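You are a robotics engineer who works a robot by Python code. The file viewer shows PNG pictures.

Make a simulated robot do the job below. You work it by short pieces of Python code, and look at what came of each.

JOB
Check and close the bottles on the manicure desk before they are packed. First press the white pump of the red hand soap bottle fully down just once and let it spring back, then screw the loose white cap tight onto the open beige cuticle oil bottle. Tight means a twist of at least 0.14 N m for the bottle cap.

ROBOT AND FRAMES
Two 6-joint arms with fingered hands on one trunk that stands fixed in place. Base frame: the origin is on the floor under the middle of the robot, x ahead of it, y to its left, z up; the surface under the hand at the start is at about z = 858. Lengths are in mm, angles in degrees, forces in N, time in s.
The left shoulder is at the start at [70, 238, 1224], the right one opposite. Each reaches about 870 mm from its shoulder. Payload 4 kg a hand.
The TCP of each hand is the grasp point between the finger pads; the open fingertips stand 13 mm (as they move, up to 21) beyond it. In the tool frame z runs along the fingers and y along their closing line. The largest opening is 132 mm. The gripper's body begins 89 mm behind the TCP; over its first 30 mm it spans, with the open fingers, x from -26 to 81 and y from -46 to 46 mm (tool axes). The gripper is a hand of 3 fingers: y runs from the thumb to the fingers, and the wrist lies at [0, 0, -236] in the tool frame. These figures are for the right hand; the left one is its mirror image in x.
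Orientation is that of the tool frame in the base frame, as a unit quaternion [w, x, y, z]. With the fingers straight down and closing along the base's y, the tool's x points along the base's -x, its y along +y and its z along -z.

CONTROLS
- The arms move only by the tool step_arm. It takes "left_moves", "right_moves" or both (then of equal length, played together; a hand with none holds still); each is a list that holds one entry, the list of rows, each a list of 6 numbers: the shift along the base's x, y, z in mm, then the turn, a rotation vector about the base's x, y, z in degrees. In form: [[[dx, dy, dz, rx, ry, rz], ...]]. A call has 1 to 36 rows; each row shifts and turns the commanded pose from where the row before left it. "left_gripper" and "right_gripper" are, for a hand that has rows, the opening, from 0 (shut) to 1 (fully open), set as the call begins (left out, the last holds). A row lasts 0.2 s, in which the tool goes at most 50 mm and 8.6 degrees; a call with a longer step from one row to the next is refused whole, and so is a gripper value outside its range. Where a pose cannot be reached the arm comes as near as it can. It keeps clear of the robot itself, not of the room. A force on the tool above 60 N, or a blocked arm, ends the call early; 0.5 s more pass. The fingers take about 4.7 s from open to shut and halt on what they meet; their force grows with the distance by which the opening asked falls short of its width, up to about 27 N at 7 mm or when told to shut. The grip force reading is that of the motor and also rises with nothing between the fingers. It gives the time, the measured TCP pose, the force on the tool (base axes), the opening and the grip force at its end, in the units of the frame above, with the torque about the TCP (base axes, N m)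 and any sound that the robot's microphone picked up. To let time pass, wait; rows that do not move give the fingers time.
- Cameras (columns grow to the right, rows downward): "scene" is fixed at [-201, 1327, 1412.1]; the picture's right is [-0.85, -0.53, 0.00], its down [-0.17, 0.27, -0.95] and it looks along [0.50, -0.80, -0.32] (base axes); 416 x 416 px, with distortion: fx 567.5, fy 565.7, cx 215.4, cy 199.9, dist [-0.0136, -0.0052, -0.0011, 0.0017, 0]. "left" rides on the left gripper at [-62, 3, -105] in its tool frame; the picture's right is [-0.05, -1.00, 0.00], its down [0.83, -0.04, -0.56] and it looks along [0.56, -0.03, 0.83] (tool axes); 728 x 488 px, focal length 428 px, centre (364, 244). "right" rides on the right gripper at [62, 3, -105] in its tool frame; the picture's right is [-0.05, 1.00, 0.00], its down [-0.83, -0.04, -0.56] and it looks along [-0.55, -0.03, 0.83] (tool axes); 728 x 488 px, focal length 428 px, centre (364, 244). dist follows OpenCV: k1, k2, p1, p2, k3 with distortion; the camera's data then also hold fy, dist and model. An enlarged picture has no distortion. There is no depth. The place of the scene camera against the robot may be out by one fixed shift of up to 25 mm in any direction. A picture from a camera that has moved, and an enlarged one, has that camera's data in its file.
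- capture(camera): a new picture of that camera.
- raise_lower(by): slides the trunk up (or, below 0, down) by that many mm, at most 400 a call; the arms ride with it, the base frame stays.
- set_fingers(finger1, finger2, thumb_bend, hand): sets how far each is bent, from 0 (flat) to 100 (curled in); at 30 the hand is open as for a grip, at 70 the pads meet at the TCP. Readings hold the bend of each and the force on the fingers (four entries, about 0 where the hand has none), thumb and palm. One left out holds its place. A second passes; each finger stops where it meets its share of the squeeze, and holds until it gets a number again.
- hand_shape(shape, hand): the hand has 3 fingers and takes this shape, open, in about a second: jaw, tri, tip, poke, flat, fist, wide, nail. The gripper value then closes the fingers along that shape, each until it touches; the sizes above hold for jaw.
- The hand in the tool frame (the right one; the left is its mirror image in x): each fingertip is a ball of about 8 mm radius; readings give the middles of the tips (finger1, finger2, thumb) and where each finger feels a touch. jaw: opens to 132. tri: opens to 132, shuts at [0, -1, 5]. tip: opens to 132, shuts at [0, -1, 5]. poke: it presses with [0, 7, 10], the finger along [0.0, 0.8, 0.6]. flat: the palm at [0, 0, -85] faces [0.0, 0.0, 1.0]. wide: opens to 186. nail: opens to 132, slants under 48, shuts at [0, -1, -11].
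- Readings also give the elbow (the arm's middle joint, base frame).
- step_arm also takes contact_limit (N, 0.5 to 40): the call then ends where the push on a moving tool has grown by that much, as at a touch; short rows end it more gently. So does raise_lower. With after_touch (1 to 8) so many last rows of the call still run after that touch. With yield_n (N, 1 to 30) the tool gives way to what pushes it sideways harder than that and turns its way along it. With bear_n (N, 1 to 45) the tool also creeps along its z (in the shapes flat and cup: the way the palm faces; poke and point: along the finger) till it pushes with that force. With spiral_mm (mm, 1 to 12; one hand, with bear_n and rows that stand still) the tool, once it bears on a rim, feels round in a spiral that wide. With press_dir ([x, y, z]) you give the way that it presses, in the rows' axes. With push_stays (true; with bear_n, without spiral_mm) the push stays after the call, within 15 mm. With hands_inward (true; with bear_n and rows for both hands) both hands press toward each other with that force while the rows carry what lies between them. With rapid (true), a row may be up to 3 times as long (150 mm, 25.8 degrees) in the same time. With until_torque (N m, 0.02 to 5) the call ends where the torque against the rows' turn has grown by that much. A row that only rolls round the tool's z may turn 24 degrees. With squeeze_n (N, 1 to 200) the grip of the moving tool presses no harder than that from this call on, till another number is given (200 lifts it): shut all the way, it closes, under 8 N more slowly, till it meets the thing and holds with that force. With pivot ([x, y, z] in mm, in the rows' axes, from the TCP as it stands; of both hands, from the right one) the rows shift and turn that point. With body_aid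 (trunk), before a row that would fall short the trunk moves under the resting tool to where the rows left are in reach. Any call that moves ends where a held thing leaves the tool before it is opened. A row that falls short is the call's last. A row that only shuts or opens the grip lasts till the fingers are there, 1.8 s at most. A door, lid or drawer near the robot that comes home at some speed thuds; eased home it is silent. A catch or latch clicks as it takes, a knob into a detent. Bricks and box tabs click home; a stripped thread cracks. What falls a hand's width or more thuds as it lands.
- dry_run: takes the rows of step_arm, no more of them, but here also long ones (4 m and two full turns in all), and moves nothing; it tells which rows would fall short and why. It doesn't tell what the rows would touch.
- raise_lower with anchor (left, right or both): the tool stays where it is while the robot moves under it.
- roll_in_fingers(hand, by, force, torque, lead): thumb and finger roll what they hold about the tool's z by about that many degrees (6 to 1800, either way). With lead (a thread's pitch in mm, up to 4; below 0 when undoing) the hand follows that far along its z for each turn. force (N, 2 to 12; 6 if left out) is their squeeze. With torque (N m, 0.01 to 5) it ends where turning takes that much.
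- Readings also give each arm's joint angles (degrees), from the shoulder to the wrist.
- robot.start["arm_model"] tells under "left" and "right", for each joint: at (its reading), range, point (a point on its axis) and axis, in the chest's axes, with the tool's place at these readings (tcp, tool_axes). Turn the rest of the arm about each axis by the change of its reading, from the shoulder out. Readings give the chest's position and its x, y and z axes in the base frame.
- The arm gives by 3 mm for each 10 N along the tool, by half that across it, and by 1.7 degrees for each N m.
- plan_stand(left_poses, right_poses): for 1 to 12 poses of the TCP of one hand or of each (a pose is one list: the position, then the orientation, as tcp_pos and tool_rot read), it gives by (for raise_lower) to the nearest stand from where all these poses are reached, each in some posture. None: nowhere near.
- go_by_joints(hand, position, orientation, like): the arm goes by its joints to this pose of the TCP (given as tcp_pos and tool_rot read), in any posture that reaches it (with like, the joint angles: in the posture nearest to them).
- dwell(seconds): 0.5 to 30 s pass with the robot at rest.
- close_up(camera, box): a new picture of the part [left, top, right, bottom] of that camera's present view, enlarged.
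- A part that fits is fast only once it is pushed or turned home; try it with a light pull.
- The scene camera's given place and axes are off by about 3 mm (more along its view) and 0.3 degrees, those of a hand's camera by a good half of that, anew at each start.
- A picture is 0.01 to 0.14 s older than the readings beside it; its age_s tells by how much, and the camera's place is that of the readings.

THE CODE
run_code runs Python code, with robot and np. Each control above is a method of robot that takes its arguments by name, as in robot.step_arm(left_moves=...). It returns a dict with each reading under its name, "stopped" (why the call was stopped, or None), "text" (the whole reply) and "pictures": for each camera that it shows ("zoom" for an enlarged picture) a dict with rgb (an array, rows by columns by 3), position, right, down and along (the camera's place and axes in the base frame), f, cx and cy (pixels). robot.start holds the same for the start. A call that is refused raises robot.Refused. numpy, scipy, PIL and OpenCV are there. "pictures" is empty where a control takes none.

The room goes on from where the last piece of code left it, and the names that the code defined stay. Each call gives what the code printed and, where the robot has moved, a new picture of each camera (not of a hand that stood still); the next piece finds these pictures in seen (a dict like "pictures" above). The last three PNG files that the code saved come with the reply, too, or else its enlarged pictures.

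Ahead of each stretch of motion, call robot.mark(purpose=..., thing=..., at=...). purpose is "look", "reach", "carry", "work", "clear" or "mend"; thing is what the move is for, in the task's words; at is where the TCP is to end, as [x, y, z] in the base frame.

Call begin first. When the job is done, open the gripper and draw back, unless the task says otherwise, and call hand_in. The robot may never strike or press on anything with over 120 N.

Request:
begin()

```text
The code runs in /workdir/runs/start0.
time: 0.0
left_tcp_pos: [411.8, 466.1, 1123.2]
left_tool_rot: [0.0, 0.001, 1.0, -0.002]
left_contact_force: [0.2, -0.9, 0.3]
left_wrist_torque: [-0.01, -0.04, -0.01]
left_opening: 132.1
left_grip_force: 0.0
left_shape: jaw
left_bend: [30.0, 30.0, 30.0]
left_finger forces: [0.0, 0.1, 0.0, 0.0, 0.1, 0.1]
left_fingertips: [[-11.1, 73.9, 5.2], [11.7, 73.4, 5.2], [-0.4, -74.6, 4.3]]
left_joint angles: [1.0, 120.1, 0.0, 106.1, -60.7, 82.9, -76.0]
left_elbow: [97.3, 516.7, 1385.5]
right_tcp_pos: [412.2, -360.2, 1160.6]
right_tool_rot: [-0.001, 0.0, 1.0, -0.001]
right_contact_force: [0.2, -0.1, -0.1]
right_wrist_torque: [0.03, 0.0, -0.01]
right_opening: 132.1
right_grip_force: 0.0
right_shape: jaw
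right_bend: [30.0, 30.0, 30.0]
right_finger forces: [0.0, 0.1, 0.0, 0.0, 0.0, 0.0]
right_fingertips: [[12.2, 73.9, 4.5], [-11.9, 74.8, 5.1], [-0.1, -75.1, 4.0]]
right_joint angles: [-2.0, 146.2, 0.0, 113.4, -36.6, 68.8, 103.7]
right_elbow: [111.3, -415.9, 1491.4]
trunk travel left (down, up): [-670.0, 270.0]
chest position: [3.0, 1.5, 1224.2]
chest axes: [[1.0, 0.0, -0.0025], [0.0, 1.0, -0.0011], [0.0025, 0.0011, 1.0]]
at 0 s; pictures: scene, right, left
```

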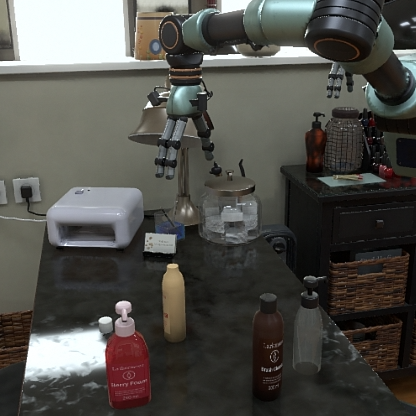

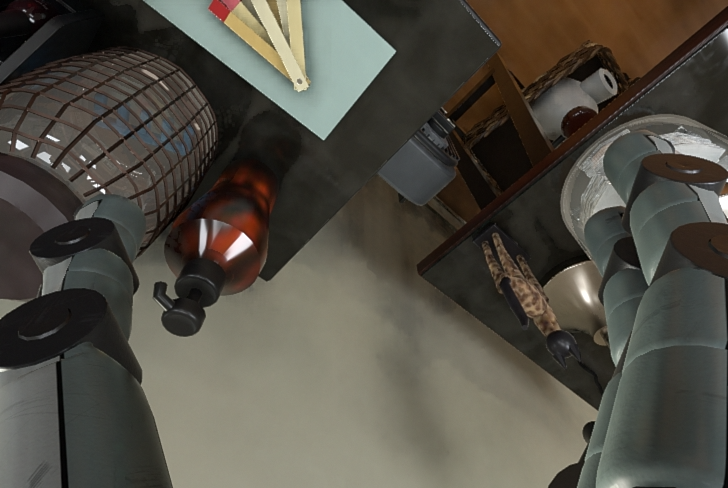

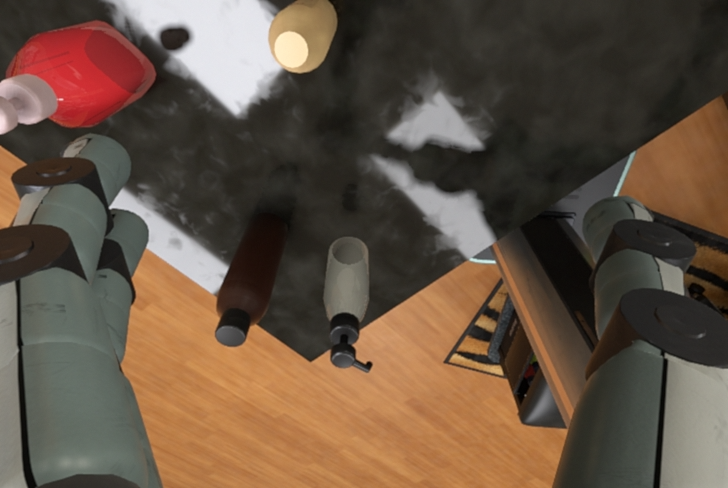

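```python
import json
from PIL import Image
S=robot.start
print(S.keys())
for k,p in S['pictures'].items():
    print(k,{a:(b if a!='rgb' else b.shape) for a,b in p.items()})
print(S['arm_model'])
z1=robot.close_up(camera='scene',box=[85,250,245,410])
z2=robot.close_up(camera='scene',box=[85,290,155,360])
z3=robot.close_up(camera='scene',box=[130,255,220,345])
for z in (z1,z2,z3):
    print({a:(b if a!='rgb' else b.shape) for a,b in z['pictures']['zoom'].items()})
```

```text
dict_keys(['stopped', 'text', 'time', 'left_tcp_pos', 'left_tool_rot', 'left_contact_force', 'left_wrist_torque', 'left_opening', 'left_grip_force', 'left_shape', 'left_bend', 'left_finger forces', 'left_fingertips', 'left_joint angles', 'left_elbow', 'right_tcp_pos', 'right_tool_rot', 'right_contact_force', 'right_wrist_torque', 'right_opening', 'right_grip_force', 'right_shape', 'right_bend', 'right_finger forces', 'right_fingertips', 'right_joint angles', 'right_elbow', 'trunk travel left (down, up)', 'chest position', 'chest axes', 'pictures', 'arm_model'])
scene {'position': array([-201. , 1327. , 1412.1]), 'right': array([-0.8465, -0.5324,  0.    ]), 'down': array([-0.172 ,  0.2734, -0.9464]), 'along': array([ 0.5039, -0.8011, -0.323 ]), 'f': 567.5, 'cx': 215.4, 'cy': 199.9, 'fy': 565.7, 'dist': array([-0.0136, -0.0052, -0.0011,  0.0017,  0.    ]), 'model': 'radial', 'age_s': 0.058, 'rgb': (416, 416, 3)}
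right {'position': array([ 350.3, -355.6, 1265.5]), 'right': array([0.0519, 0.9987, 0.    ]), 'down': array([ 0.8307, -0.0431,  0.555 ]), 'along': array([ 0.5542, -0.0288, -0.8319]), 'f': 428.0, 'cx': 364.0, 'cy': 244.0, 'age_s': 0.022, 'rgb': (488, 728, 3)}
left {'position': array([ 473.4,  468.3, 1226.4]), 'right': array([ 5.080e-02, -9.988e-01,  4.000e-04]), 'down': array([-0.8304, -0.042 ,  0.5555]), 'along': array([-0.5548, -0.0286, -0.8315]), 'f': 428.0, 'cx': 364.0, 'cy': 244.0, 'age_s': 0.019, 'rgb': (488, 728, 3)}
{'left': {'at': [0.97, 120.09, 0.0, 106.1, -60.69, 82.86, -76.01], 'range': [[-66.0, 170.0], [-23.0, 147.0], [0.0, 0.0], [2.0, 144.0], [-164.0, 164.0], [-115.0, 115.0], [-172.0, 172.0]], 'point': [[67.0, 166.5, 0.7], [67.0, 236.3, 0.8], [66.1, 319.5, 49.0], [93.8, 513.5, 162.3], [199.1, 514.1, 164.7], [405.7, 462.7, 138.9], [405.9, 462.8, 83.9]], 'axis': [[0.0, -1.0, -0.0011], [0.9998, 0.0, 0.0194], [0.0, 0.0, 0.0], [0.0167, 0.5023, -0.8645], [-0.9633, 0.2398, 0.1207], [0.2418, 0.9703, 0.0022], [-0.004, -0.0013, 1.0]], 'slides': [False, False, False, False, False, False, False], 'tcp': [406.6, 463.0, -97.5], 'tool_axes': [[-1.0, 0.0001, -0.004], [0.0001, 1.0, 0.0013], [0.004, 0.0013, -1.0]]}, 'right': {'at': [-1.97, 146.17, 0.0, 113.38, -36.6, 68.75, 103.67], 'range': [[-66.0, 170.0], [-23.0, 147.0], [0.0, 0.0], [2.0, 144.0], [-164.0, 164.0], [-115.0, 115.0], [-172.0, 172.0]], 'point': [[67.0, -169.2, 0.3], [67.0, -239.0, 0.2], [69.5, -292.6, 80.0], [105.4, -417.8, 265.2], [209.6, -410.7, 251.4], [404.1, -363.3, 174.5], [404.3, -363.1, 119.5]], 'axis': [[0.0, -1.0, -0.0011], [-0.9995, 0.0, 0.032], [0.0, 0.0, 0.0], [0.0178, 0.8301, 0.5574], [0.9069, 0.2214, -0.3586], [-0.2367, 0.9716, 0.001], [0.0037, 0.002, -1.0]], 'slides': [False, False, False, False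, False, False, False], 'tcp': [405.0, -362.8, -61.9], 'tool_axes': [[-1.0, -0.0005, -0.0037], [-0.0005, 1.0, 0.0019], [0.0037, 0.002, -1.0]]}}
{'position': array([-201. , 1327. , 1412.1]), 'right': array([-0.8465, -0.5324,  0.    ]), 'down': array([-0.172 ,  0.2734, -0.9464]), 'along': array([ 0.5039, -0.8011, -0.323 ]), 'f': 1461.7, 'cx': 338.8, 'cy': -129.6, 'age_s': 0.058, 'rgb': (416, 416, 3)}
{'position': array([-201. , 1327. , 1412.1]), 'right': array([-0.8465, -0.5324,  0.    ]), 'down': array([-0.172 ,  0.2734, -0.9464]), 'along': array([ 0.5039, -0.8011, -0.323 ]), 'f': 3337.4, 'cx': 771.0, 'cy': -532.5, 'age_s': 0.058, 'rgb': (416, 416, 3)}
{'position': array([-201. , 1327. , 1412.1]), 'right': array([-0.8465, -0.5324,  0.    ]), 'down': array([-0.172 ,  0.2734, -0.9464]), 'along': array([ 0.5039, -0.8011, -0.323 ]), 'f': 2605.4, 'cx': 394.1, 'cy': -254.1, 'age_s': 0.058, 'rgb': (416, 416, 3)}
at 0 s; pictures: 002_zoom.png, 003_zoom.png, 004_zoom.png
```

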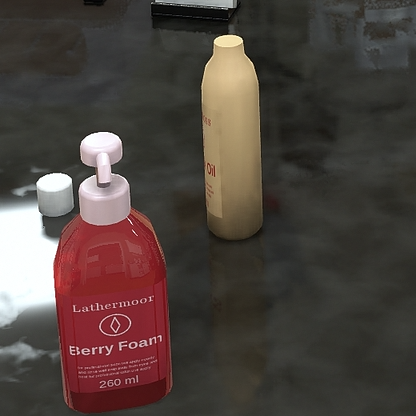

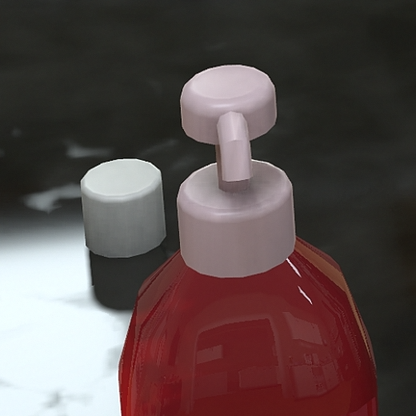

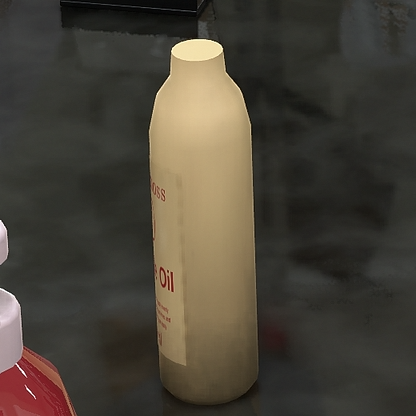

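```python
l1=robot.close_up(camera='left',box=[0,0,200,150])
l2=robot.close_up(camera='left',box=[240,0,360,90])
z4=robot.close_up(camera='scene',box=[20,170,416,416])
for z in (l1,l2,z4):
    print({a:(b if a!='rgb' else b.shape) for a,b in z['pictures']['zoom'].items()})
```

```text
{'position': array([ 473.4,  468.3, 1226.4]), 'right': array([ 5.080e-02, -9.988e-01,  4.000e-04]), 'down': array([-0.8304, -0.042 ,  0.5555]), 'along': array([-0.5548, -0.0286, -0.8315]), 'f': 1392.5, 'cx': 1184.2, 'cy': 793.8, 'age_s': 0.019, 'rgb': (488, 728, 3)}
{'position': array([ 473.4,  468.3, 1226.4]), 'right': array([ 5.080e-02, -9.988e-01,  4.000e-04]), 'down': array([-0.8304, -0.042 ,  0.5555]), 'along': array([-0.5548, -0.0286, -0.8315]), 'f': 2320.9, 'cx': 711.0, 'cy': 1323.0, 'age_s': 0.019, 'rgb': (488, 728, 3)}
{'position': array([-201. , 1327. , 1412.1]), 'right': array([-0.8465, -0.5324,  0.    ]), 'down': array([-0.172 ,  0.2734, -0.9464]), 'along': array([ 0.5039, -0.8011, -0.323 ]), 'f': 593.2, 'cx': 205.7, 'cy': 187.0, 'age_s': 0.058, 'rgb': (416, 416, 3)}
at 0 s; pictures: 005_zoom.png, 006_zoom.png, 007_zoom.png
```

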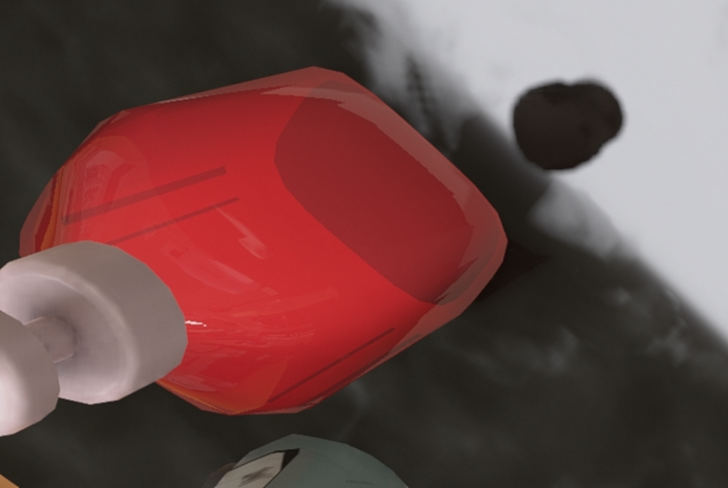

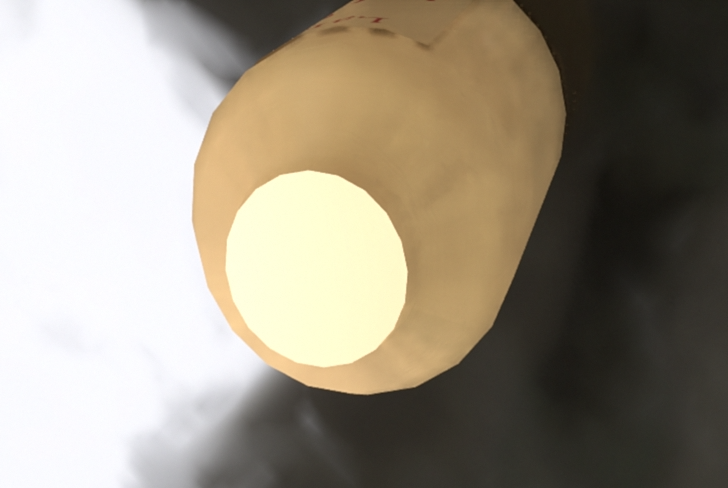

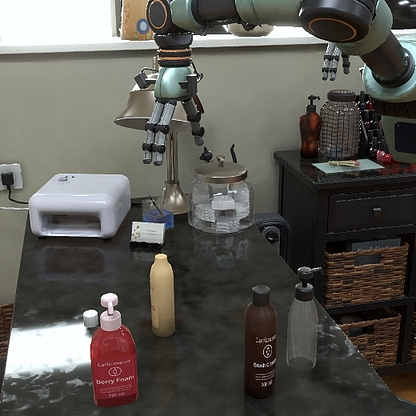

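```python
from scipy.spatial.transform import Rotation as R
import cv2
np.set_printoptions(precision=2,suppress=True)
def ray(p,u,v):
    if 'dist' in p:
        K=np.array([[p['f'],0,p['cx']],[0,p['fy'],p['cy']],[0,0,1]])
        x,y=cv2.undistortPoints(np.array([[[u,v]]],float),K,p['dist'])[0,0]
    else:
        x=(u-p['cx'])/p['f'];y=(v-p['cy'])/p['f']
    d=p['along']+x*p['right']+y*p['down']
    return np.array(p['position'],float),d/np.linalg.norm(d)
def onz(p,u,v,z,sh=0):
    o,d=ray(p,u,v);o=o+sh;return o+d*(z-o[2])/d[2]
def proj(p,X,sh=0):
    q=np.array(X)-p['position']-sh
    return np.array([p['cx']+p['f']*q@p['right']/(q@p['along']),p['cy']+p.get('fy',p['f'])*q@p['down']/(q@p['along'])])
def tri(*rs):
    A=np.zeros((3,3));b=np.zeros(3)
    for o,d in rs:
        M=np.eye(3)-np.outer(d,d);A+=M;b+=M@o
    X=np.linalg.solve(A,b)
    return X,[np.linalg.norm(np.cross(X-o,d)) for o,d in rs]
Z=lambda z:z['pictures']['zoom']
def rotm(q): return R.from_quat([q[1],q[2],q[3],q[0]]).as_matrix()
L0=S['pictures']['left'];SC=S['pictures']['scene']
print('beige top',tri(ray(Z(z3),197,50),ray(Z(l2),316,268)))
print('collar top red',tri(ray(Z(z2),235,187),ray(Z(l1),62,334)))
print('brown cap',tri(ray(SC,268.5,297),ray(L0,230,335)))
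print('clear pump',tri(ray(SC,310,279),ray(L0,343,358)))
print('beige base',onz(Z(z3),209,378,858))
print('cap base',onz(Z(z2),125.5,240,858))
Rl=rotm(S['left_tool_rot'])
tips=[np.array(S['left_tcp_pos'])+Rl@np.array(t) for t in S['left_fingertips']]
z5=robot.close_up(camera='scene',box=[140,105,230,195])
z6=robot.close_up(camera='scene',box=[305,45,375,115])
print([proj(Z(z5),t) for t in tips])
Rr=rotm(S['right_tool_rot'])
tipsr=[np.array(S['right_tcp_pos'])+Rr@np.array(t) for t in S['right_fingertips']]
print([proj(Z(z6),t) for t in tipsr])
```

```text
beige top (array([418.21, 510.33, 924.68]), [np.float64(4.3161376703336245), np.float64(4.316137670333828)])
collar top red (array([371.88, 708.31, 914.54]), [np.float64(3.747935890432172), np.float64(3.7479358904319966)])
brown cap (array([176.64, 571.86, 950.42]), [np.float64(6.802699538973331), np.float64(6.802699538973261)])
clear pump (array([145.91, 468.31, 946.51]), [np.float64(6.917051628188587), np.float64(6.917051628188682)])
beige base [322.72 628.17 858.  ]
cap base [440.76 678.06 858.  ]
[array([ 73.79, 328.12]), array([120.45, 336.57]), array([300.89, 248.02])]
[array([171.61, 315.12]), array([125.24, 312.75]), array([251.32, 275.92])]
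at 0 s; pictures: 008_zoom.png, 009_zoom.png
```

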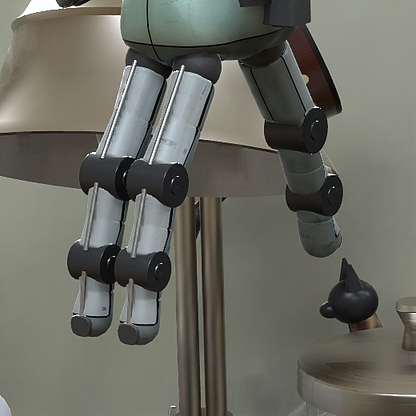

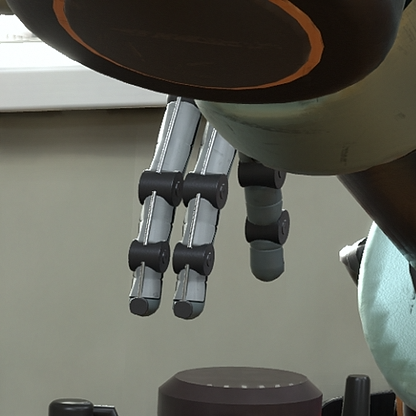

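```python
from scipy.optimize import least_squares
obs=[(Z(z5),tips[0],(92,319)),(Z(z5),tips[1],(138,327)),(Z(z5),tips[2],(320,238)),
     (Z(z6),tipsr[0],(189,302)),(Z(z6),tipsr[1],(144,299)),(Z(z6),tipsr[2],(267,265))]
pairs=[((Z(z3),197,50),(Z(l2),316,268)),((Z(z2),235,187),(Z(l1),62,334)),((SC,268.5,297),(L0,230,335)),((SC,310,279),(L0,343,358))]
def adj(p,x):
    q=dict(p);Rm=R.from_rotvec(np.radians(x[3:6])).as_matrix()
    q['position']=p['position']+x[:3]
    for k in('right','down','along'):q[k]=Rm@p[k]
    return q
def res(x):
    r=[]
    for p,X,uv in obs: r+=list((proj(adj(p,x),X)-uv)/2.5)
    for a,b in pairs:
        o1,d1=ray(adj(a[0],x),a[1],a[2]);o2,d2=ray(*b);n=np.cross(d1,d2);r.append((o1-o2)@n/np.linalg.norm(n)/2.5)
    r+=list(x[:3]/14)+list(x[3:]/0.3)
    return r
f=least_squares(res,np.zeros(6));xs=f.x;print(xs,np.array(res(xs)))
for a,b in pairs: print(tri(ray(adj(a[0],xs),a[1],a[2]),ray(*b)))
for z in (760,770,780,790):
    print(z,'beige base',onz(adj(Z(z3),xs),209,378,z),'cap base',onz(adj(Z(z2),xs),125.5,238,z),'red base', onz(Z(l1),385,195,z), 'clear',onz(L0,348,250,z))
for k in ((313,360),): print('corner',onz(L0,*k,770))
```

```text
[11.98 -2.05 -9.2   0.06 -0.31 -0.12] [ 0.18 -0.25  0.74 -0.21 -0.31 -0.03  0.21  0.07 -0.52  0.47  0.34 -0.61
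  0.03  0.11 -1.17 -1.19  0.86 -0.15 -0.66  0.19 -1.05 -0.4 ]
(array([421.41, 513.2 , 923.2 ]), [np.float64(0.03281560409313338), np.float64(0.032815604093049816)])
(array([374.49, 711.72, 913.78]), [np.float64(0.13969889611774564), np.float64(0.13969889611777192)])
(array([182.07, 574.35, 949.81]), [np.float64(1.4609678521865996), np.float64(1.460967852186698)])
(array([152.32, 471.27, 946.12]), [np.float64(1.488273099218141), np.float64(1.4882730992182178)])
760 beige base [422.86 510.3  760.  ] cap base [562.34 566.17 760.  ] red base [374.57 713.44 760.  ] clear [151.6  472.91 760.  ]
770 beige base [413.35 522.97 770.  ] cap base [550.65 577.97 770.  ] red base [376.69 708.18 770.  ] clear [158.5  472.82 770.  ]
780 beige base [403.83 535.65 780.  ] cap base [538.96 589.77 780.  ] red base [378.8  702.93 780.  ] clear [165.4  472.72 780.  ]
790 beige base [394.31 548.32 790.  ] cap base [527.28 601.57 790.  ] red base [380.92 697.67 790.  ] clear [172.3  472.62 790.  ]
corner [-53.32 521.27 770.  ]
at 0 s; pictures: none, as the robot has not moved
```

```python
A2=adj(Z(z2),xs);A3=adj(Z(z3),xs);A1=adj(Z(z1),xs);A4=adj(Z(z4),xs);ASC=adj(SC,xs)
def onvert(p,u,v,xy):
    o,d=ray(p,u,v);t=((np.array(xy)-o[:2])@d[:2])/(d[:2]@d[:2]);return o+t*d
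def wid(p,u1,u2,X): return (u2-u1)/p['f']*((np.array(X)-p['position'])@p['along'])
print('pump top',onvert(A2,228,84,(374.5,712)),'w',wid(A2,180.5,276.5,(374.5,712,945)))
print('collar w',wid(A2,177,295,(374.5,712,905)))
print('cap top',onvert(A2,121,176,(562,566)),'w',wid(A2,82,164,(562,566,775)))
print('neck w',wid(A3,171,224,(421,513,923)),'body w',wid(A3,151,255,(421,513,850)),wid(A3,158,258,(421,513,780)))
print('neck base',onvert(A3,198,73,(421,513)),'shoulder',onvert(A3,199,95,(421,513)),onvert(A3,200,130,(421,513)))
print('neck w left',wid(Z(l2),226,408,(421,513,923)))
for n,uv in dict(card=(160,258),lampbase=(186,222),jar=(230,238),dryerFL=(48,249),dryerFR=(124,253),dryerBR=(143,228),brown=(267,393),clear=(307,368),edgeR1=(262,232),edgeR2=(395,398),edgeL1=(45,240),edgeL2=(20,400)).items():
    print(n,onz(ASC,*uv,761))
R0=S['pictures']['right']
print('corner',onz(R0,418,268,761),onz(R0,728,25,761))
print(onz(L0,728,95,761),onz(L0,313,360,761),onz(L0,0,148,761))
z7=robot.close_up(camera='scene',box=[120,130,310,300])
z8=robot.close_up(camera='scene',box=[90,308,122,340])
z9=robot.close_up(camera='scene',box=[155,255,190,290])
```

```text
pump top [374.52 712.02 946.36] w 26.53550558803364
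collar w 33.070596229289684
cap top [562.18 566.18 785.28] w 29.204866003016715
neck w 22.632072413087986 body w 45.345595251435356 44.464078186409736
neck base [421.3  513.23 912.4 ] shoulder [421.2  513.15 901.97] [421.25 513.19 885.26]
neck w left 21.962504373303464
card [686.11 216.37 761.  ]
lampbase [782.35 -45.01 761.  ]
jar [596.31  -3.92 761.  ]
dryerFL [993.05 333.56 761.  ]
dryerFR [791.44 242.05 761.  ]
dryerBR [865.99  66.57 761.  ]
brown [178.88 573.28 761.  ]
clear [148.57 468.55 761.  ]
edgeR1 [538.01 -94.64 761.  ]
edgeR2 [-15.87 469.65 761.  ]
edgeL1 [1051.13  292.18  761.  ]
edgeL2 [533.35 816.36 761.  ]
corner [ 732.92 -295.88  761.  ] [428.64  25.35 761.  ]
[372.33  76.09 761.  ] [-63.71 522.31 761.  ] [273.05 872.31 761.  ]
at 0 s; pictures: 010_zoom.png, 011_zoom.png, 012_zoom.png
```

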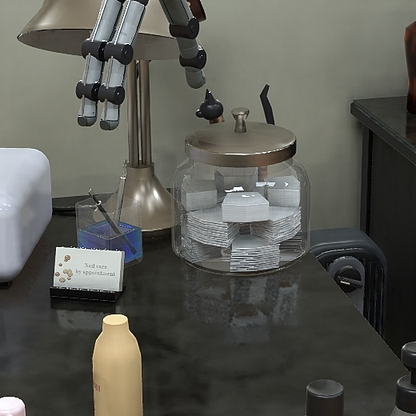

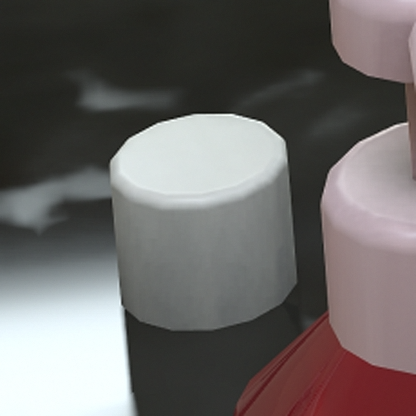

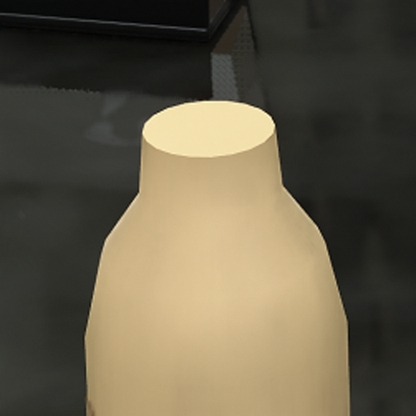

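```python
AM=S['arm_model']
def fk(side,q,chest=np.array(S['chest position']),allp=False):
    m=AM[side];Rm=np.eye(3);t=np.zeros(3);P=[]
    for i in range(7):
        a=np.array(m['axis'][i]);p=np.array(m['point'][i]);P.append(Rm@p+t)
        if np.linalg.norm(a)<.5: continue
        Ri=R.from_rotvec(a/np.linalg.norm(a)*np.radians(q[i]-m['at'][i])).as_matrix()
        t=t+Rm@(p-Ri@p);Rm=Rm@Ri
    C=np.array(S['chest axes']).T
    pos=C@(Rm@np.array(m['tcp'])+t)+chest;ori=C@Rm@np.array(m['tool_axes']).T
    return (pos,ori,[C@p+chest for p in P]) if allp else (pos,ori)
print(fk('left',S['left_joint angles']),fk('right',S['right_joint angles']))
idx=[0,1,3,4,5,6]
def ik(side,pos,ori,q0,dz=0):
    m=AM[side];lo=np.array(m['range'])[idx,0]+1;hi=np.array(m['range'])[idx,1]-1
    ch=np.array(S['chest position'])+[0,0,dz]
    def r(x):
        q=np.zeros(7);q[idx]=x;p,o=fk(side,q,ch)
        return np.r_[p-pos,300*R.from_matrix(o@ori.T).as_rotvec()]
    f=least_squares(r,np.clip(np.array(q0)[idx],lo+.1,hi-.1),bounds=(lo,hi),max_nfev=60)
    q=np.zeros(7);q[idx]=f.x;return q,np.linalg.norm(f.fun)
def quat(M):
    q=R.from_matrix(M).as_quat();return [float(q[3]),float(q[0]),float(q[1]),float(q[2])]
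def side_ori(az,tilt,up=1):
    a,t=np.radians([az,tilt]);z=np.array([np.cos(a)*np.cos(t),np.sin(a)*np.cos(t),-np.sin(t)])
    x=up*np.array([np.cos(a)*np.sin(t),np.sin(a)*np.sin(t),np.cos(t)]);return np.c_[x,np.cross(z,x),z]
for y in (513,470,430,400,360):
  for az in (70,85):
    for tilt in (5,20):
        o=side_ori(az,tilt)
        r=robot.plan_stand(right_poses=[[421,y,850]+quat(o)])
        print(y,az,tilt,r['text'][:150].replace('\n',' '))
```

```text
(array([ 409.26,  464.49, 1125.39]), array([[-1., -0.,  0.],
       [-0.,  1.,  0.],
       [-0.,  0., -1.]])) (array([ 407.51, -361.38, 1161.49]), array([[-1., -0., -0.],
       [-0.,  1.,  0.],
       [ 0.,  0., -1.]]))
513 70 5 by: None
513 70 20 by: None
513 85 5 by: None
513 85 20 by: None
470 70 5 by: None
470 70 20 by: None
470 85 5 by: None
470 85 20 by: None
430 70 5 by: None
430 70 20 by: None
430 85 5 by: None
430 85 20 by: None
400 70 5 by: None
400 70 20 by: None
400 85 5 by: None
400 85 20 by: None
360 70 5 by: None
360 70 20 by: None
360 85 5 by: None
360 85 20 by: None
at 0 s; pictures: scene
```

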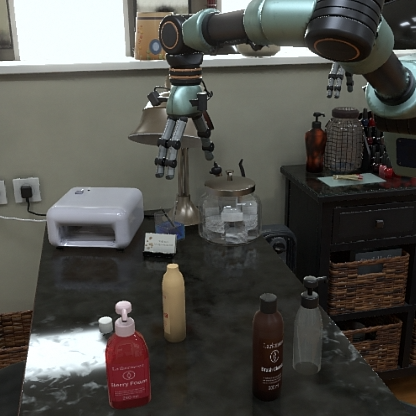

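```python
m=AM['right'];lo=np.array(m['range'])[idx,0]+1;hi=np.array(m['range'])[idx,1]-1
rng=np.random.default_rng(0)
for T in ([421,513,850],):
  out=[]
  for k in range(12):
    def r(x):
        q=np.zeros(7);q[idx]=x[:6];p,o=fk('right',q,np.array(S['chest position'])+[0,0,x[6]]);return p-T
    f=least_squares(r,np.r_[rng.uniform(lo,hi),-200],bounds=(np.r_[lo,-500],np.r_[hi,200]),max_nfev=100)
    q=np.zeros(7);q[idx]=f.x[:6];p,o=fk('right',q,np.array(S['chest position'])+[0,0,f.x[6]])
    out.append((np.linalg.norm(f.fun),f.x,p,o[:,2]))
  out.sort(key=lambda a:a[0])
  for o in out[:4]:print(o)
for xy in ((421,400),(380,400),(421,350),(421,300),(421,250),(421,200)):
  for az in (70,90):
    for up in (1,-1):
      o=side_ori(az,15,up)
      best=min(((ik('right',np.r_[xy,850],o,[60,-20,0,60,s,0,0],dz)[1],dz) for dz in (-100,-200,-300) for s in (-90,90)))
      r_=robot.plan_stand(right_poses=[[xy[0],xy[1],850]+quat(o)])
      print(xy,az,up,np.array(best),r_['text'][:40])
```

```text
(np.float64(275.32107745800545), array([  33.51,  -22.  ,    5.4 ,   87.82,  -68.14, -153.14,  101.74]), array([421.06, 237.68, 849.9 ]), array([-0.,  1.,  0.]))
(np.float64(275.32119707660746), array([ 33.52, -22.  ,   5.41,  87.82, -68.14, -14.06, 101.49]), array([421.14, 237.68, 849.81]), array([-0.,  1.,  0.]))
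(np.float64(275.3213958225438), array([ 33.54, -22.  ,   5.39,  87.85, -68.17, -59.61, 101.24]), array([421.2 , 237.68, 849.72]), array([-0.,  1.,  0.]))
(np.float64(275.32162755289903), array([ 33.55, -22.  ,   5.39,  87.82, -68.2 , 140.39, 101.03]), array([421.26, 237.68, 849.66]), array([-0.,  1.,  0.]))
(421, 400) 70 1 [ 253.56 -100.  ] by: None
(421, 400) 70 -1 [ 253.59 -100.  ] by: None
(421, 400) 90 1 [ 220.3 -100. ] by: None
(421, 400) 90 -1 [ 220.33 -100.  ] by: None
(380, 400) 70 1 [ 272.89 -100.  ] by: None
(380, 400) 70 -1 [ 272.92 -100.  ] by: None
(380, 400) 90 1 [ 239.43 -100.  ] by: None
(380, 400) 90 -1 [ 239.46 -100.  ] by: None
(421, 350) 70 1 [ 224.82 -100.  ] by: None
(421, 350) 70 -1 [ 224.85 -100.  ] by: None
(421, 350) 90 1 [ 185.23 -100.  ] by: None
(421, 350) 90 -1 [ 185.27 -100.  ] by: None
(421, 300) 70 1 [ 196.23 -100.  ] by: None
(421, 300) 70 -1 [ 196.28 -100.  ] by: None
(421, 300) 90 1 [ 159.28 -100.  ] by: None
(421, 300) 90 -1 [ 159.31 -100.  ] by: None
(421, 250) 70 1 [ 161.19 -100.  ] by: None
(421, 250) 70 -1 [ 161.24 -100.  ] by: None
(421, 250) 90 1 [ 125.63 -100.  ] by: None
(421, 250) 90 -1 [ 125.66 -100.  ] by: None
(421, 200) 70 1 [ 124.33 -100.  ] by: None
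(421, 200) 70 -1 [ 124.37 -100.  ] by: None
(421, 200) 90 1 [  89.36 -100.  ] by: None
(421, 200) 90 -1 [  89.38 -100.  ] by: None
at 0 s; pictures: scene
```

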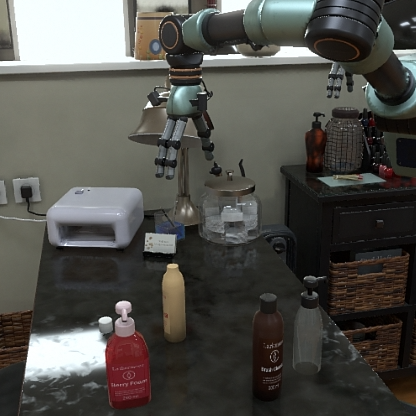

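```python
D0=np.diag([-1.,1,-1])
def down(yaw): return R.from_euler('z',yaw,degrees=True).as_matrix()@D0
q0=np.array(S['left_joint angles'])
for n,p in dict(pump_hi=(374.5,712,1010),pump=(374.5,712,940),cap=(562,566,778),cap_hi=(562,566,960),neck=(421,513,935)).items():
    for dz in (0,-50,-100):
        q,e=ik('left',np.array(p),down(0),q0,dz);print(n,dz,q,round(e,1))
print(robot.plan_stand(left_poses=[[374.5,712,940]+quat(down(0)),[562,566,778]+quat(down(0)),[421,513,935]+quat(down(0))])['text'])
print('cab pump',tri(ray(ASC,318,114),ray(R0,183,320)))
print('cab corner',onz(R0,270,280,858),onz(R0,500,45,858))
print('cage top',onz(R0,0,235,1040),onz(ASC,345,109,1040))
```

```text
pump_hi 0 [   4.1    89.99    0.     66.25  -91.65   93.88 -113.8 ] 1.2
pump_hi -50 [  -0.73   99.07    0.     65.16  -81.45   93.13 -114.55] 0.0
pump_hi -100 [  -4.68  107.14    0.     61.74  -72.66   93.85 -116.97] 0.0
pump 0 [  -2.37   85.72    0.     66.13  -92.96   86.09 -113.86] 0.0
pump -50 [   0.35   89.99    0.     66.18  -90.13   90.51 -113.81] 1.7
pump -100 [   1.69   95.16    0.     66.    -85.97   93.63 -113.94] 0.0
cap 0 [  48.09   32.94    0.     32.1  -158.63   85.44 -117.52] 0.0
cap -50 [ -65.    138.55    0.     68.    -24.17   39.56 -110.74] 46.0
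cap -100 [ -65.    140.42    0.     60.93  -20.47   48.65 -113.53] 19.6
cap_hi 0 [ -59.98  141.46    0.     54.84  -20.84   61.15 -114.19] 0.0
cap_hi -50 [ -54.07  141.41    0.     54.96  -23.53   66.43 -112.99] 0.0
cap_hi -100 [ -49.63  142.09    0.     53.04  -24.67   72.44 -112.79] 0.0
neck 0 [-22.21 106.88   0.   101.39 -77.96  64.92 -77.96] 0.0
neck -50 [-11.52 103.69   0.   102.18 -79.03  75.86 -77.8 ] 0.0
neck -100 [ -5.47 106.23   0.   101.56 -75.15  81.41 -78.77] 0.0
by: -100.0
cab pump (array([ 536.77, -483.09, 1061.08]), [np.float64(2.262554342988589), np.float64(2.262554342988738)])
cab corner [ 668.26 -486.26  858.  ] [ 419.26 -240.23  858.  ]
cage top [ 481.98 -590.1  1040.  ] [ 530.32 -737.8  1040.  ]
at 0 s; pictures: scene
```

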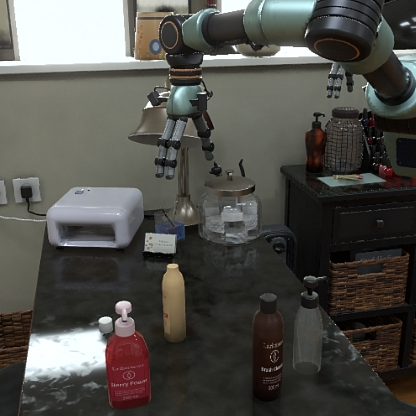

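```python
for n,p in dict(pump_hi=(374.5,712,995),pump=(374.5,712,940),cap=(562,566,776),cap_hi=(562,566,960),neck=(421,513,935),neck_hi=(421,513,1040)).items():
    for dz in (-150,-170,-190):
        q,e=ik('left',np.array(p),down(0),q0,dz);print(n,dz,q,round(e,1))
st=S
def pose(r=None,side='left'):
    r=r or st;return np.array(r[side+'_tcp_pos'],float),rotm(r[side+'_tool_rot'])
def prof(n):
    if n<4: return np.ones(n)/n
    w=np.minimum(1,np.minimum(np.arange(1,n+1),np.arange(n,0,-1))/2.5);return w/w.sum()
def rows_to(pos,ori=None,n=None,vmax=35,wmax=8.2):
    p,o=pose();d=np.array(pos)-p
    rv=np.zeros(3) if ori is None else np.degrees(R.from_matrix(ori@o.T).as_rotvec())
    if n is None:
        n=1
        while prof(n).max()*np.linalg.norm(d)>vmax or prof(n).max()*np.linalg.norm(rv)>wmax:n+=1
    return [[float(v) for v in np.r_[d*w,rv*w]] for w in prof(n)]
def show(r):
    print('t',r['time'],'stop',r['stopped'])
    for k in ('tcp_pos','tool_rot','contact_force','wrist_torque','opening','grip_force','bend','finger forces','fingertips','joint angles'):
        print('  ',k,r.get('left_'+k))
def step(rows,**kw):
    global st
    st=robot.step_arm(left_moves=[rows],**kw);return st
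rows=rows_to([374.5,712,1170],down(85));print(len(rows))
print(robot.dry_run(left_moves=[rows])['text'])
for s in np.linspace(0,1,6):
    print(ik('left',pose()[0]*(1-s)+s*np.array([374.5,712,1170]),down(85*s),q0))
```

```text
pump_hi -150 [  -7.35  112.3     0.     58.12  -67.12   95.16 -119.38] 0.0
pump_hi -170 [  -9.03  115.13    0.     55.52  -64.07   96.19 -121.03] 0.0
pump_hi -190 [ -10.91  117.88    0.     52.45  -61.08   97.45 -122.9 ] 0.0
pump -150 [  -3.19  104.05    0.     63.34  -75.99   93.37 -115.85] 0.0
pump -170 [  -4.68  107.14    0.     61.74  -72.66   93.85 -116.97] 0.0
pump -190 [  -6.17  110.12    0.     59.81  -69.46   94.53 -118.27] 0.0
cap -150 [ -64.76  141.91    0.     53.58  -18.05   58.07 -115.57] 0.0
cap -170 [ -61.87  141.6     0.     54.44  -19.79   59.82 -114.7 ] 0.0
cap -190 [ -59.2   141.42    0.     54.96  -21.25   61.74 -113.99] 0.0
cap_hi -150 [ -46.84  143.43    0.     48.83  -24.51   79.19 -113.54] 0.0
cap_hi -170 [ -46.28  144.12    0.     46.36  -24.13   82.14 -114.1 ] 0.0
cap_hi -190 [ -46.1   144.89    0.     43.31  -23.58   85.31 -114.83] 0.0
neck -150 [ -2.76 112.43   0.    99.55 -68.27  83.64 -81.13] 0.0
neck -170 [ -2.16 115.29   0.    98.35 -65.23  84.29 -82.42] 0.0
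neck -190 [ -1.75 118.2    0.    96.92 -62.17  84.98 -83.88] 0.0
neck_hi -150 [ -1.48 127.46   0.    90.69 -52.56  88.09 -89.45] 0.0
neck_hi -170 [ -1.69 130.15   0.    88.26 -49.82  89.42 -91.33] 0.0
neck_hi -190 [ -2.06 132.74   0.    85.58 -47.23  90.93 -93.24] 0.0
12
every row is in reach
left fingertips at the last pose, as now bent (base frame): [[301.0, 728.0, 1167.0], [298.0, 704.0, 1167.0], [448.0, 704.0, 1167.0]]
(array([  0.03, 120.57,   0.  , 105.49, -60.34,  82.22, -76.58]), np.float64(1.884519409905859e-13))
(array([  5.22, 112.23,   0.  ,  99.18, -67.26,  91.69, -64.5 ]), np.float64(5.80659901068481e-13))
(array([  8.49, 107.63,   0.  ,  91.39, -72.17,  98.05, -54.66]), np.float64(1.818391581828788e-13))
(array([  7.52, 107.69,   0.  ,  81.92, -73.49,  99.89, -46.81]), np.float64(2.2862981543047124e-13))
(array([  1.59, 111.07,   0.  ,  70.21, -70.58,  98.49, -40.63]), np.float64(3.596424305852274e-13))
(array([ -9.45, 115.81,   0.  ,  54.82, -63.34,  96.5 , -36.47]), np.float64(1.036693463674968e-11))
at 0 s; pictures: scene
```

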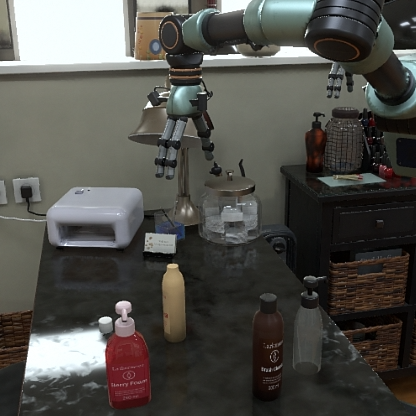

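```python
robot.mark(purpose='reach',thing='white pump of the red hand soap bottle',at=[374.5,712,960])
r=step(rows);show(r)
P1=r['pictures'];print(P1.keys(),r['chest position'])
```

```text
t 3.5 stop None
   tcp_pos [373.3, 711.2, 1172.6]
   tool_rot [-0.002, -0.675, 0.738, 0.002]
   contact_force [-0.3, -0.4, 0.4]
   wrist_torque [-0.01, 0.0, 0.02]
   opening 132.1
   grip_force 0.0
   bend [30.0, 30.0, 30.0]
   finger forces [0.0, 0.0, 0.0, 0.0, 0.0, 0.0]
   fingertips [[-11.1, 73.9, 5.2], [11.7, 73.4, 5.2], [-0.4, -74.6, 4.3]]
   joint angles [-7.4, 115.4, 0.0, 56.0, -64.9, 97.6, -35.7]
dict_keys([]) [3.0, 2.0, 1224.2]
at 4 s; pictures: scene, left
```

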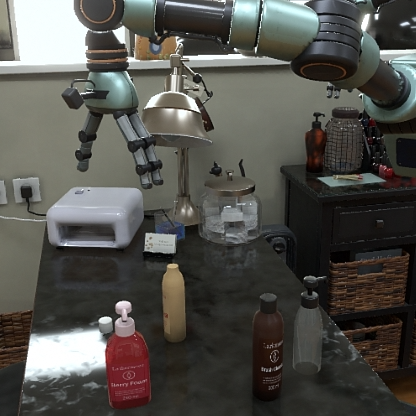

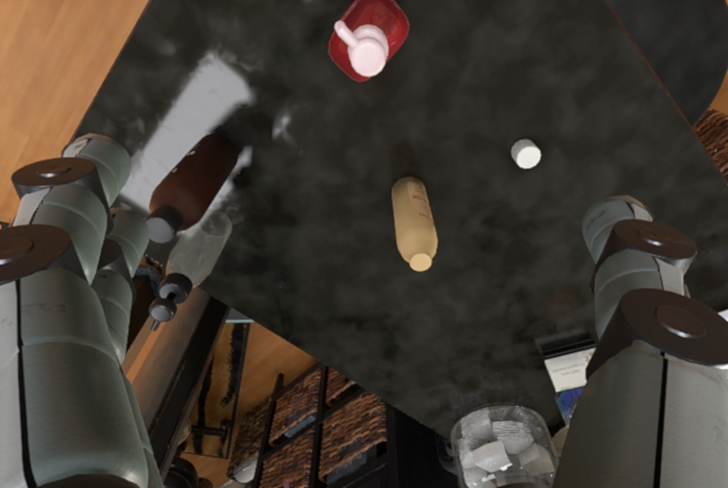

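```python
L1=seen['left']
a1=robot.close_up(camera='left',box=[310,5,430,85])
a2=robot.close_up(camera='left',box=[466,114,586,194])
a3=robot.close_up(camera='left',box=[335,170,500,280])
```

```text
at 4 s; pictures: 065_zoom.png, 066_zoom.png, 067_zoom.png
```

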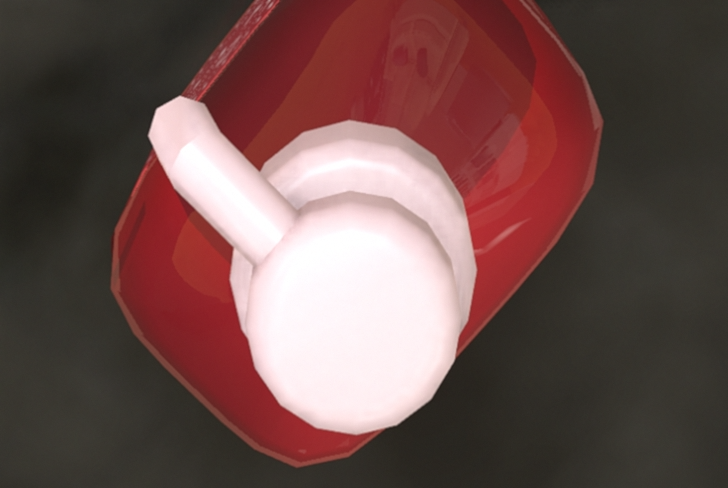

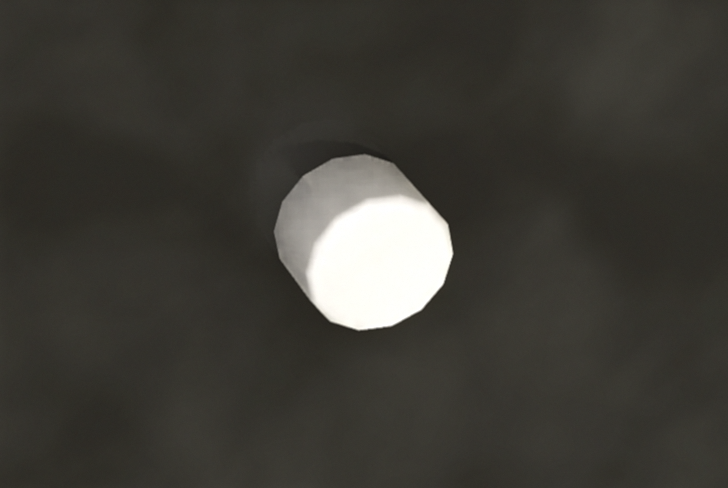

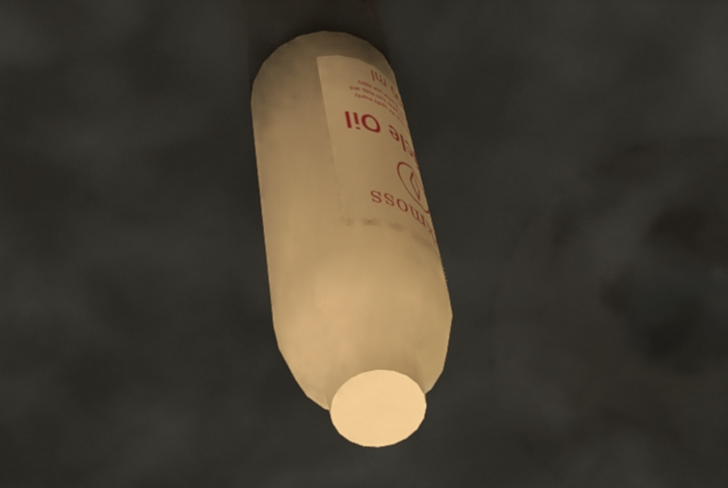

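```python
print('pump',tri(ray(Z(a1),354,324),ray(A2,228,84)))
print('cap',tri(ray(Z(a2),380,263),ray(A2,121,176)))
print('neck',tri(ray(Z(a3),378,408),ray(A3,197,50),ray(Z(l2),316,268)),tri(ray(Z(a3),378,408),ray(Z(l2),316,268)))
```

```text
pump (array([374.68, 712.47, 946.41]), [np.float64(0.4163792375988065), np.float64(0.416379237598905)])
cap (array([565.71, 563.35, 782.66]), [np.float64(0.510918916406361), np.float64(0.5109189164065622)])
neck (array([421.69, 512.98, 923.39]), [np.float64(0.5095368976769988), np.float64(0.3328868498288127), np.float64(0.3125816581935646)]) (array([421.78, 513.1 , 924.24]), [np.float64(0.22748323246322494), np.float64(0.22748323246317517)])
at 4 s; pictures: none, as the robot has not moved
```

```python
r=robot.hand_shape(shape='poke',hand='left');show(r)
st=r=robot.raise_lower(by=-170);show(r);print(r['right_tcp_pos'],r['right_contact_force'],r['chest position'])
```

```text
t 5.1 stop None
   tcp_pos [373.3, 711.1, 1172.6]
   tool_rot [-0.002, -0.675, 0.738, 0.002]
   contact_force [-0.2, 0.2, 0.7]
   wrist_torque [0.0, 0.02, 0.02]
   opening 0.2
   grip_force 0.0
   bend [74.0, 73.0, 100.0]
   finger forces [0.0, 0.0, 0.0, 0.1, 0.1, 0.0]
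   fingertips [[-12.3, 14.3, -18.9], [11.6, 14.9, -18.3], [-0.1, 24.9, -14.8]]
   joint angles [-7.5, 115.4, 0.0, 56.0, -64.8, 97.6, -35.8]
t 7.8 stop None
   tcp_pos [372.4, 709.6, 1002.4]
   tool_rot [-0.002, -0.675, 0.738, 0.002]
   contact_force [0.6, 0.1, 1.3]
   wrist_torque [0.02, 0.01, -0.04]
   opening 0.2
   grip_force 0.1
   bend [73.0, 73.0, 100.0]
   finger forces [0.0, 0.0, 0.1, 0.0, 0.0, 0.0]
   fingertips [[-12.2, 16.9, -22.3], [11.3, 16.8, -22.3], [-0.5, 27.0, -20.4]]
   joint angles [-7.1, 115.3, 0.0, 56.4, -65.1, 97.7, -35.5]
[411.1, -360.3, 991.2] [1.2, 0.1, 0.1] [2.5, 2.0, 1054.5]
at 8 s; pictures: scene, right, left
```

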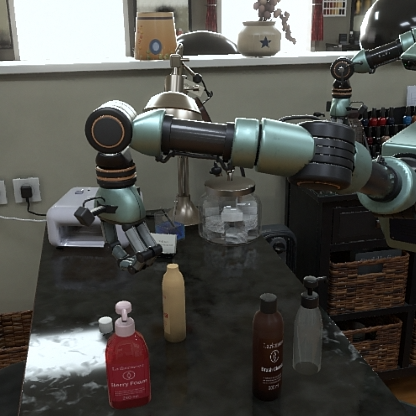

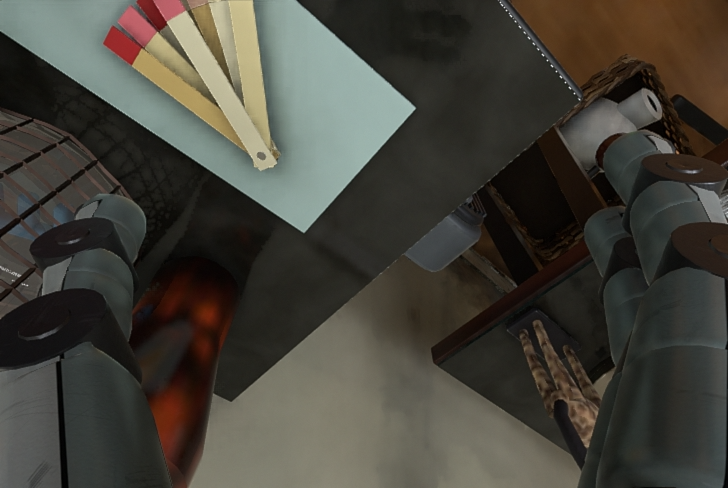

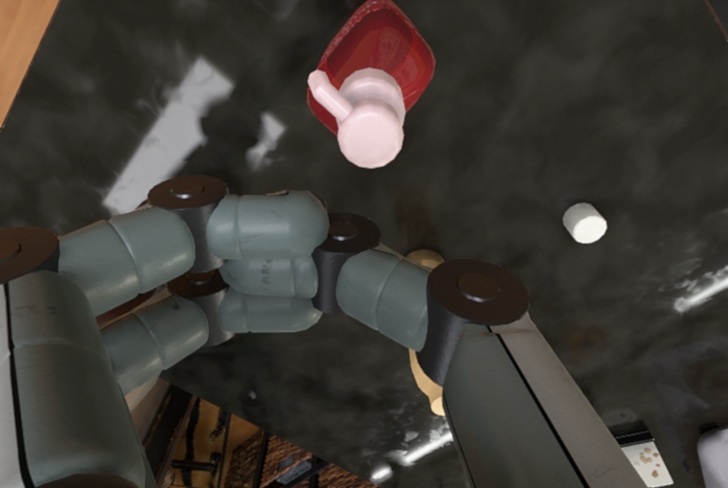

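```python
L2=seen['left']
b1=robot.close_up(camera='scene',box=[85,200,185,300])
b2=robot.close_up(camera='scene',box=[105,230,170,295])
b3=robot.close_up(camera='left',box=[280,60,460,180])
print(r['text'])
p,o=pose()
B2=adj(Z(b2),xs)
for t in r['left_fingertips']+[[0,7,10],[0,0,0]]: print(t,p+o@t,proj(B2,p+o@t),proj(L2,p+o@t))
```

```text
time: 7.8
left_tcp_pos: [372.4, 709.6, 1002.4]
left_tool_rot: [-0.002, -0.675, 0.738, 0.002]
left_contact_force: [0.6, 0.1, 1.3]
left_wrist_torque: [0.02, 0.01, -0.04]
left_opening: 0.2
left_grip_force: 0.1
left_shape: poke
left_bend: [73.0, 73.0, 100.0]
left_finger forces: [0.0, 0.0, 0.1, 0.0, 0.0, 0.0]
left_fingertips: [[-12.2, 16.9, -22.3], [11.3, 16.8, -22.3], [-0.5, 27.0, -20.4]]
left_joint angles: [-7.1, 115.3, 0.0, 56.4, -65.1, 97.7, -35.5]
left_elbow: [117.2, 526.2, 1188.3]
right_tcp_pos: [411.1, -360.3, 991.2]
right_tool_rot: [-0.001, 0.0, 1.0, -0.002]
right_contact_force: [1.2, 0.1, 0.1]
right_wrist_torque: [-0.01, 0.0, 0.0]
right_opening: 132.1
right_grip_force: 0.1
right_shape: jaw
right_bend: [30.0, 30.0, 30.0]
right_finger forces: [0.1, 0.0, 0.1, 0.0, 0.0, 0.0]
right_fingertips: [[12.2, 73.9, 4.5], [-11.9, 74.8, 5.1], [-0.1, -75.1, 4.0]]
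right_joint angles: [-2.1, 146.2, 0.0, 113.2, -36.6, 68.9, 103.5]
right_elbow: [109.3, -413.6, 1320.7]
trunk travel left (down, up): [-500.0, 440.0]
chest position: [2.5, 2.0, 1054.5]
chest axes: [[1.0, 0.0, -0.0023], [0.0, 1.0, -0.0015], [0.0023, 0.0015, 1.0]]
[-12.2, 16.9, -22.3] [ 356.78  723.25 1024.79] [123.83 226.71] [288.94 224.31]
[11.3, 16.8, -22.3] [ 354.79  699.83 1024.8 ] [192.12 193.84] [293.52 303.48]
[-0.5, 27.0, -20.4] [ 345.67  712.5  1022.95] [188.08 227.59] [250.36 259.73]
[0, 7, 10] [365.37 710.23 992.44] [139.17 317.35] [339.36 205.03]
[0, 0, 0] [ 372.4  709.6 1002.4] [117.06 273.92] [362.28 223.13]
at 8 s; pictures: 071_zoom.png, 072_zoom.png, 073_zoom.png
```

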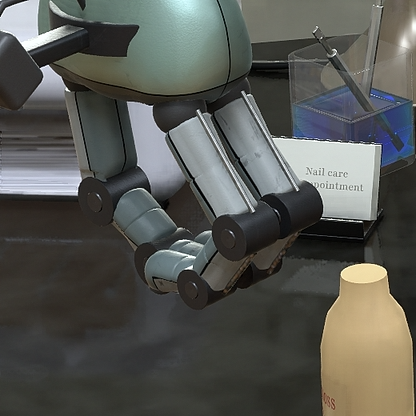

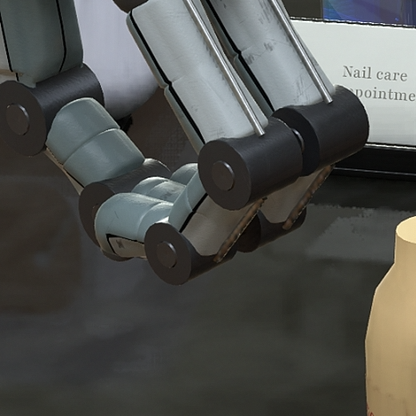

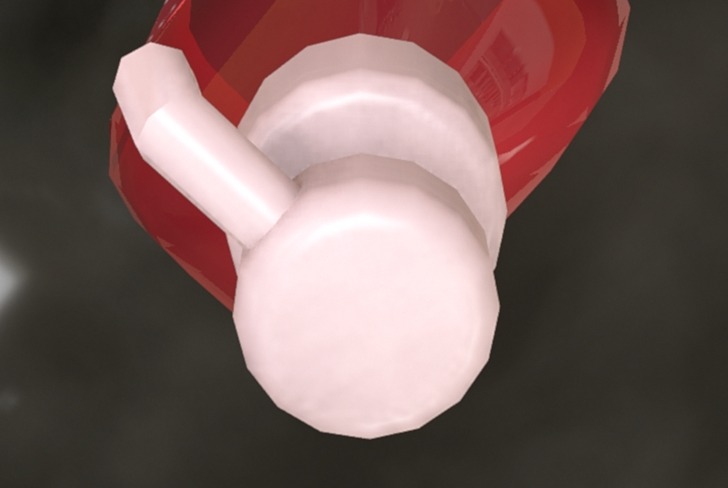

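```python
print('pump',tri(ray(Z(a1),354,324),ray(A2,228,84),ray(Z(b3),367,323)),onz(Z(b3),367,323,946.4))
st=r=robot.set_fingers(thumb_bend=70,hand='left');show(r)
```

```text
pump (array([374.85, 712.79, 946.25]), [np.float64(0.11487266128694715), np.float64(0.8032429598903398), np.float64(0.7803526752961586)]) [375.22 713.58 946.4 ]
t 9.1 stop None
   tcp_pos [372.4, 710.0, 1001.9]
   tool_rot [-0.002, -0.675, 0.738, 0.002]
   contact_force [-1.0, 0.2, 0.1]
   wrist_torque [0.01, 0.0, -0.01]
   opening 0.2
   grip_force 0.1
   bend [75.0, 74.0, 99.0]
   finger forces [0.0, 0.0, 0.0, 0.1, 0.0, 0.0]
   fingertips [[-11.8, 13.6, -23.0], [11.4, 15.0, -22.8], [-0.5, 23.5, -22.3]]
   joint angles [-7.2, 115.2, 0.0, 56.3, -65.1, 97.7, -35.6]
at 9 s; pictures: scene
```

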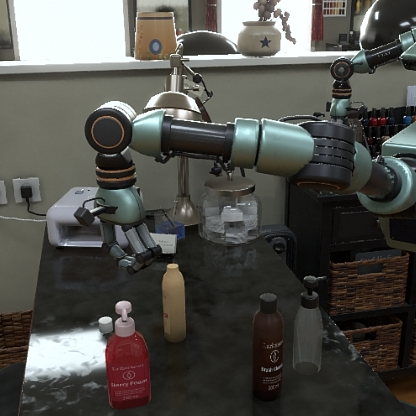

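```python
print(r['text'])
c=robot.capture(camera='left');print(c['text'])
b4=robot.close_up(camera='left',box=[130,150,490,390])
b5=robot.close_up(camera='scene',box=[105,230,170,295])
```

```text
time: 9.1
left_tcp_pos: [372.4, 710.0, 1001.9]
left_tool_rot: [-0.002, -0.675, 0.738, 0.002]
left_contact_force: [-1.0, 0.2, 0.1]
left_mean force: [0.25, -0.08, -0.01]
left_wrist_torque: [0.01, 0.0, -0.01]
left_opening: 0.2
left_grip_force: 0.1
left_shape: fingers
left_bend: [75.0, 74.0, 99.0]
left_finger forces: [0.0, 0.0, 0.0, 0.1, 0.0, 0.0]
left_fingertips: [[-11.8, 13.6, -23.0], [11.4, 15.0, -22.8], [-0.5, 23.5, -22.3]]
left_joint angles: [-7.2, 115.2, 0.0, 56.3, -65.1, 97.7, -35.6]
left_elbow: [120.5, 525.2, 1187.6]
right_tcp_pos: [410.2, -362.1, 990.8]
right_tool_rot: [-0.001, 0.0, 1.0, -0.002]
right_contact_force: [-0.3, -0.9, 0.2]
right_mean force: [0.26, -0.12, -0.17]
right_wrist_torque: [0.03, 0.01, 0.0]
right_opening: 132.1
right_grip_force: 0.1
right_shape: jaw
right_bend: [30.0, 30.0, 30.0]
right_finger forces: [0.0, 0.0, 0.1, 0.0, 0.0, 0.1]
right_fingertips: [[12.2, 73.9, 4.5], [-11.9, 74.8, 5.1], [-0.1, -75.1, 4.0]]
right_joint angles: [-2.1, 146.2, 0.0, 113.2, -36.6, 68.8, 103.6]
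right_elbow: [112.4, -415.9, 1320.5]
trunk travel left (down, up): [-500.0, 440.0]
chest position: [2.6, 2.0, 1054.4]
chest axes: [[1.0, 0.0, -0.0024], [0.0, 1.0, -0.0015], [0.0024, 0.0015, 1.0]]
taken
at 9 s; pictures: 077_zoom.png, 078_zoom.png
```

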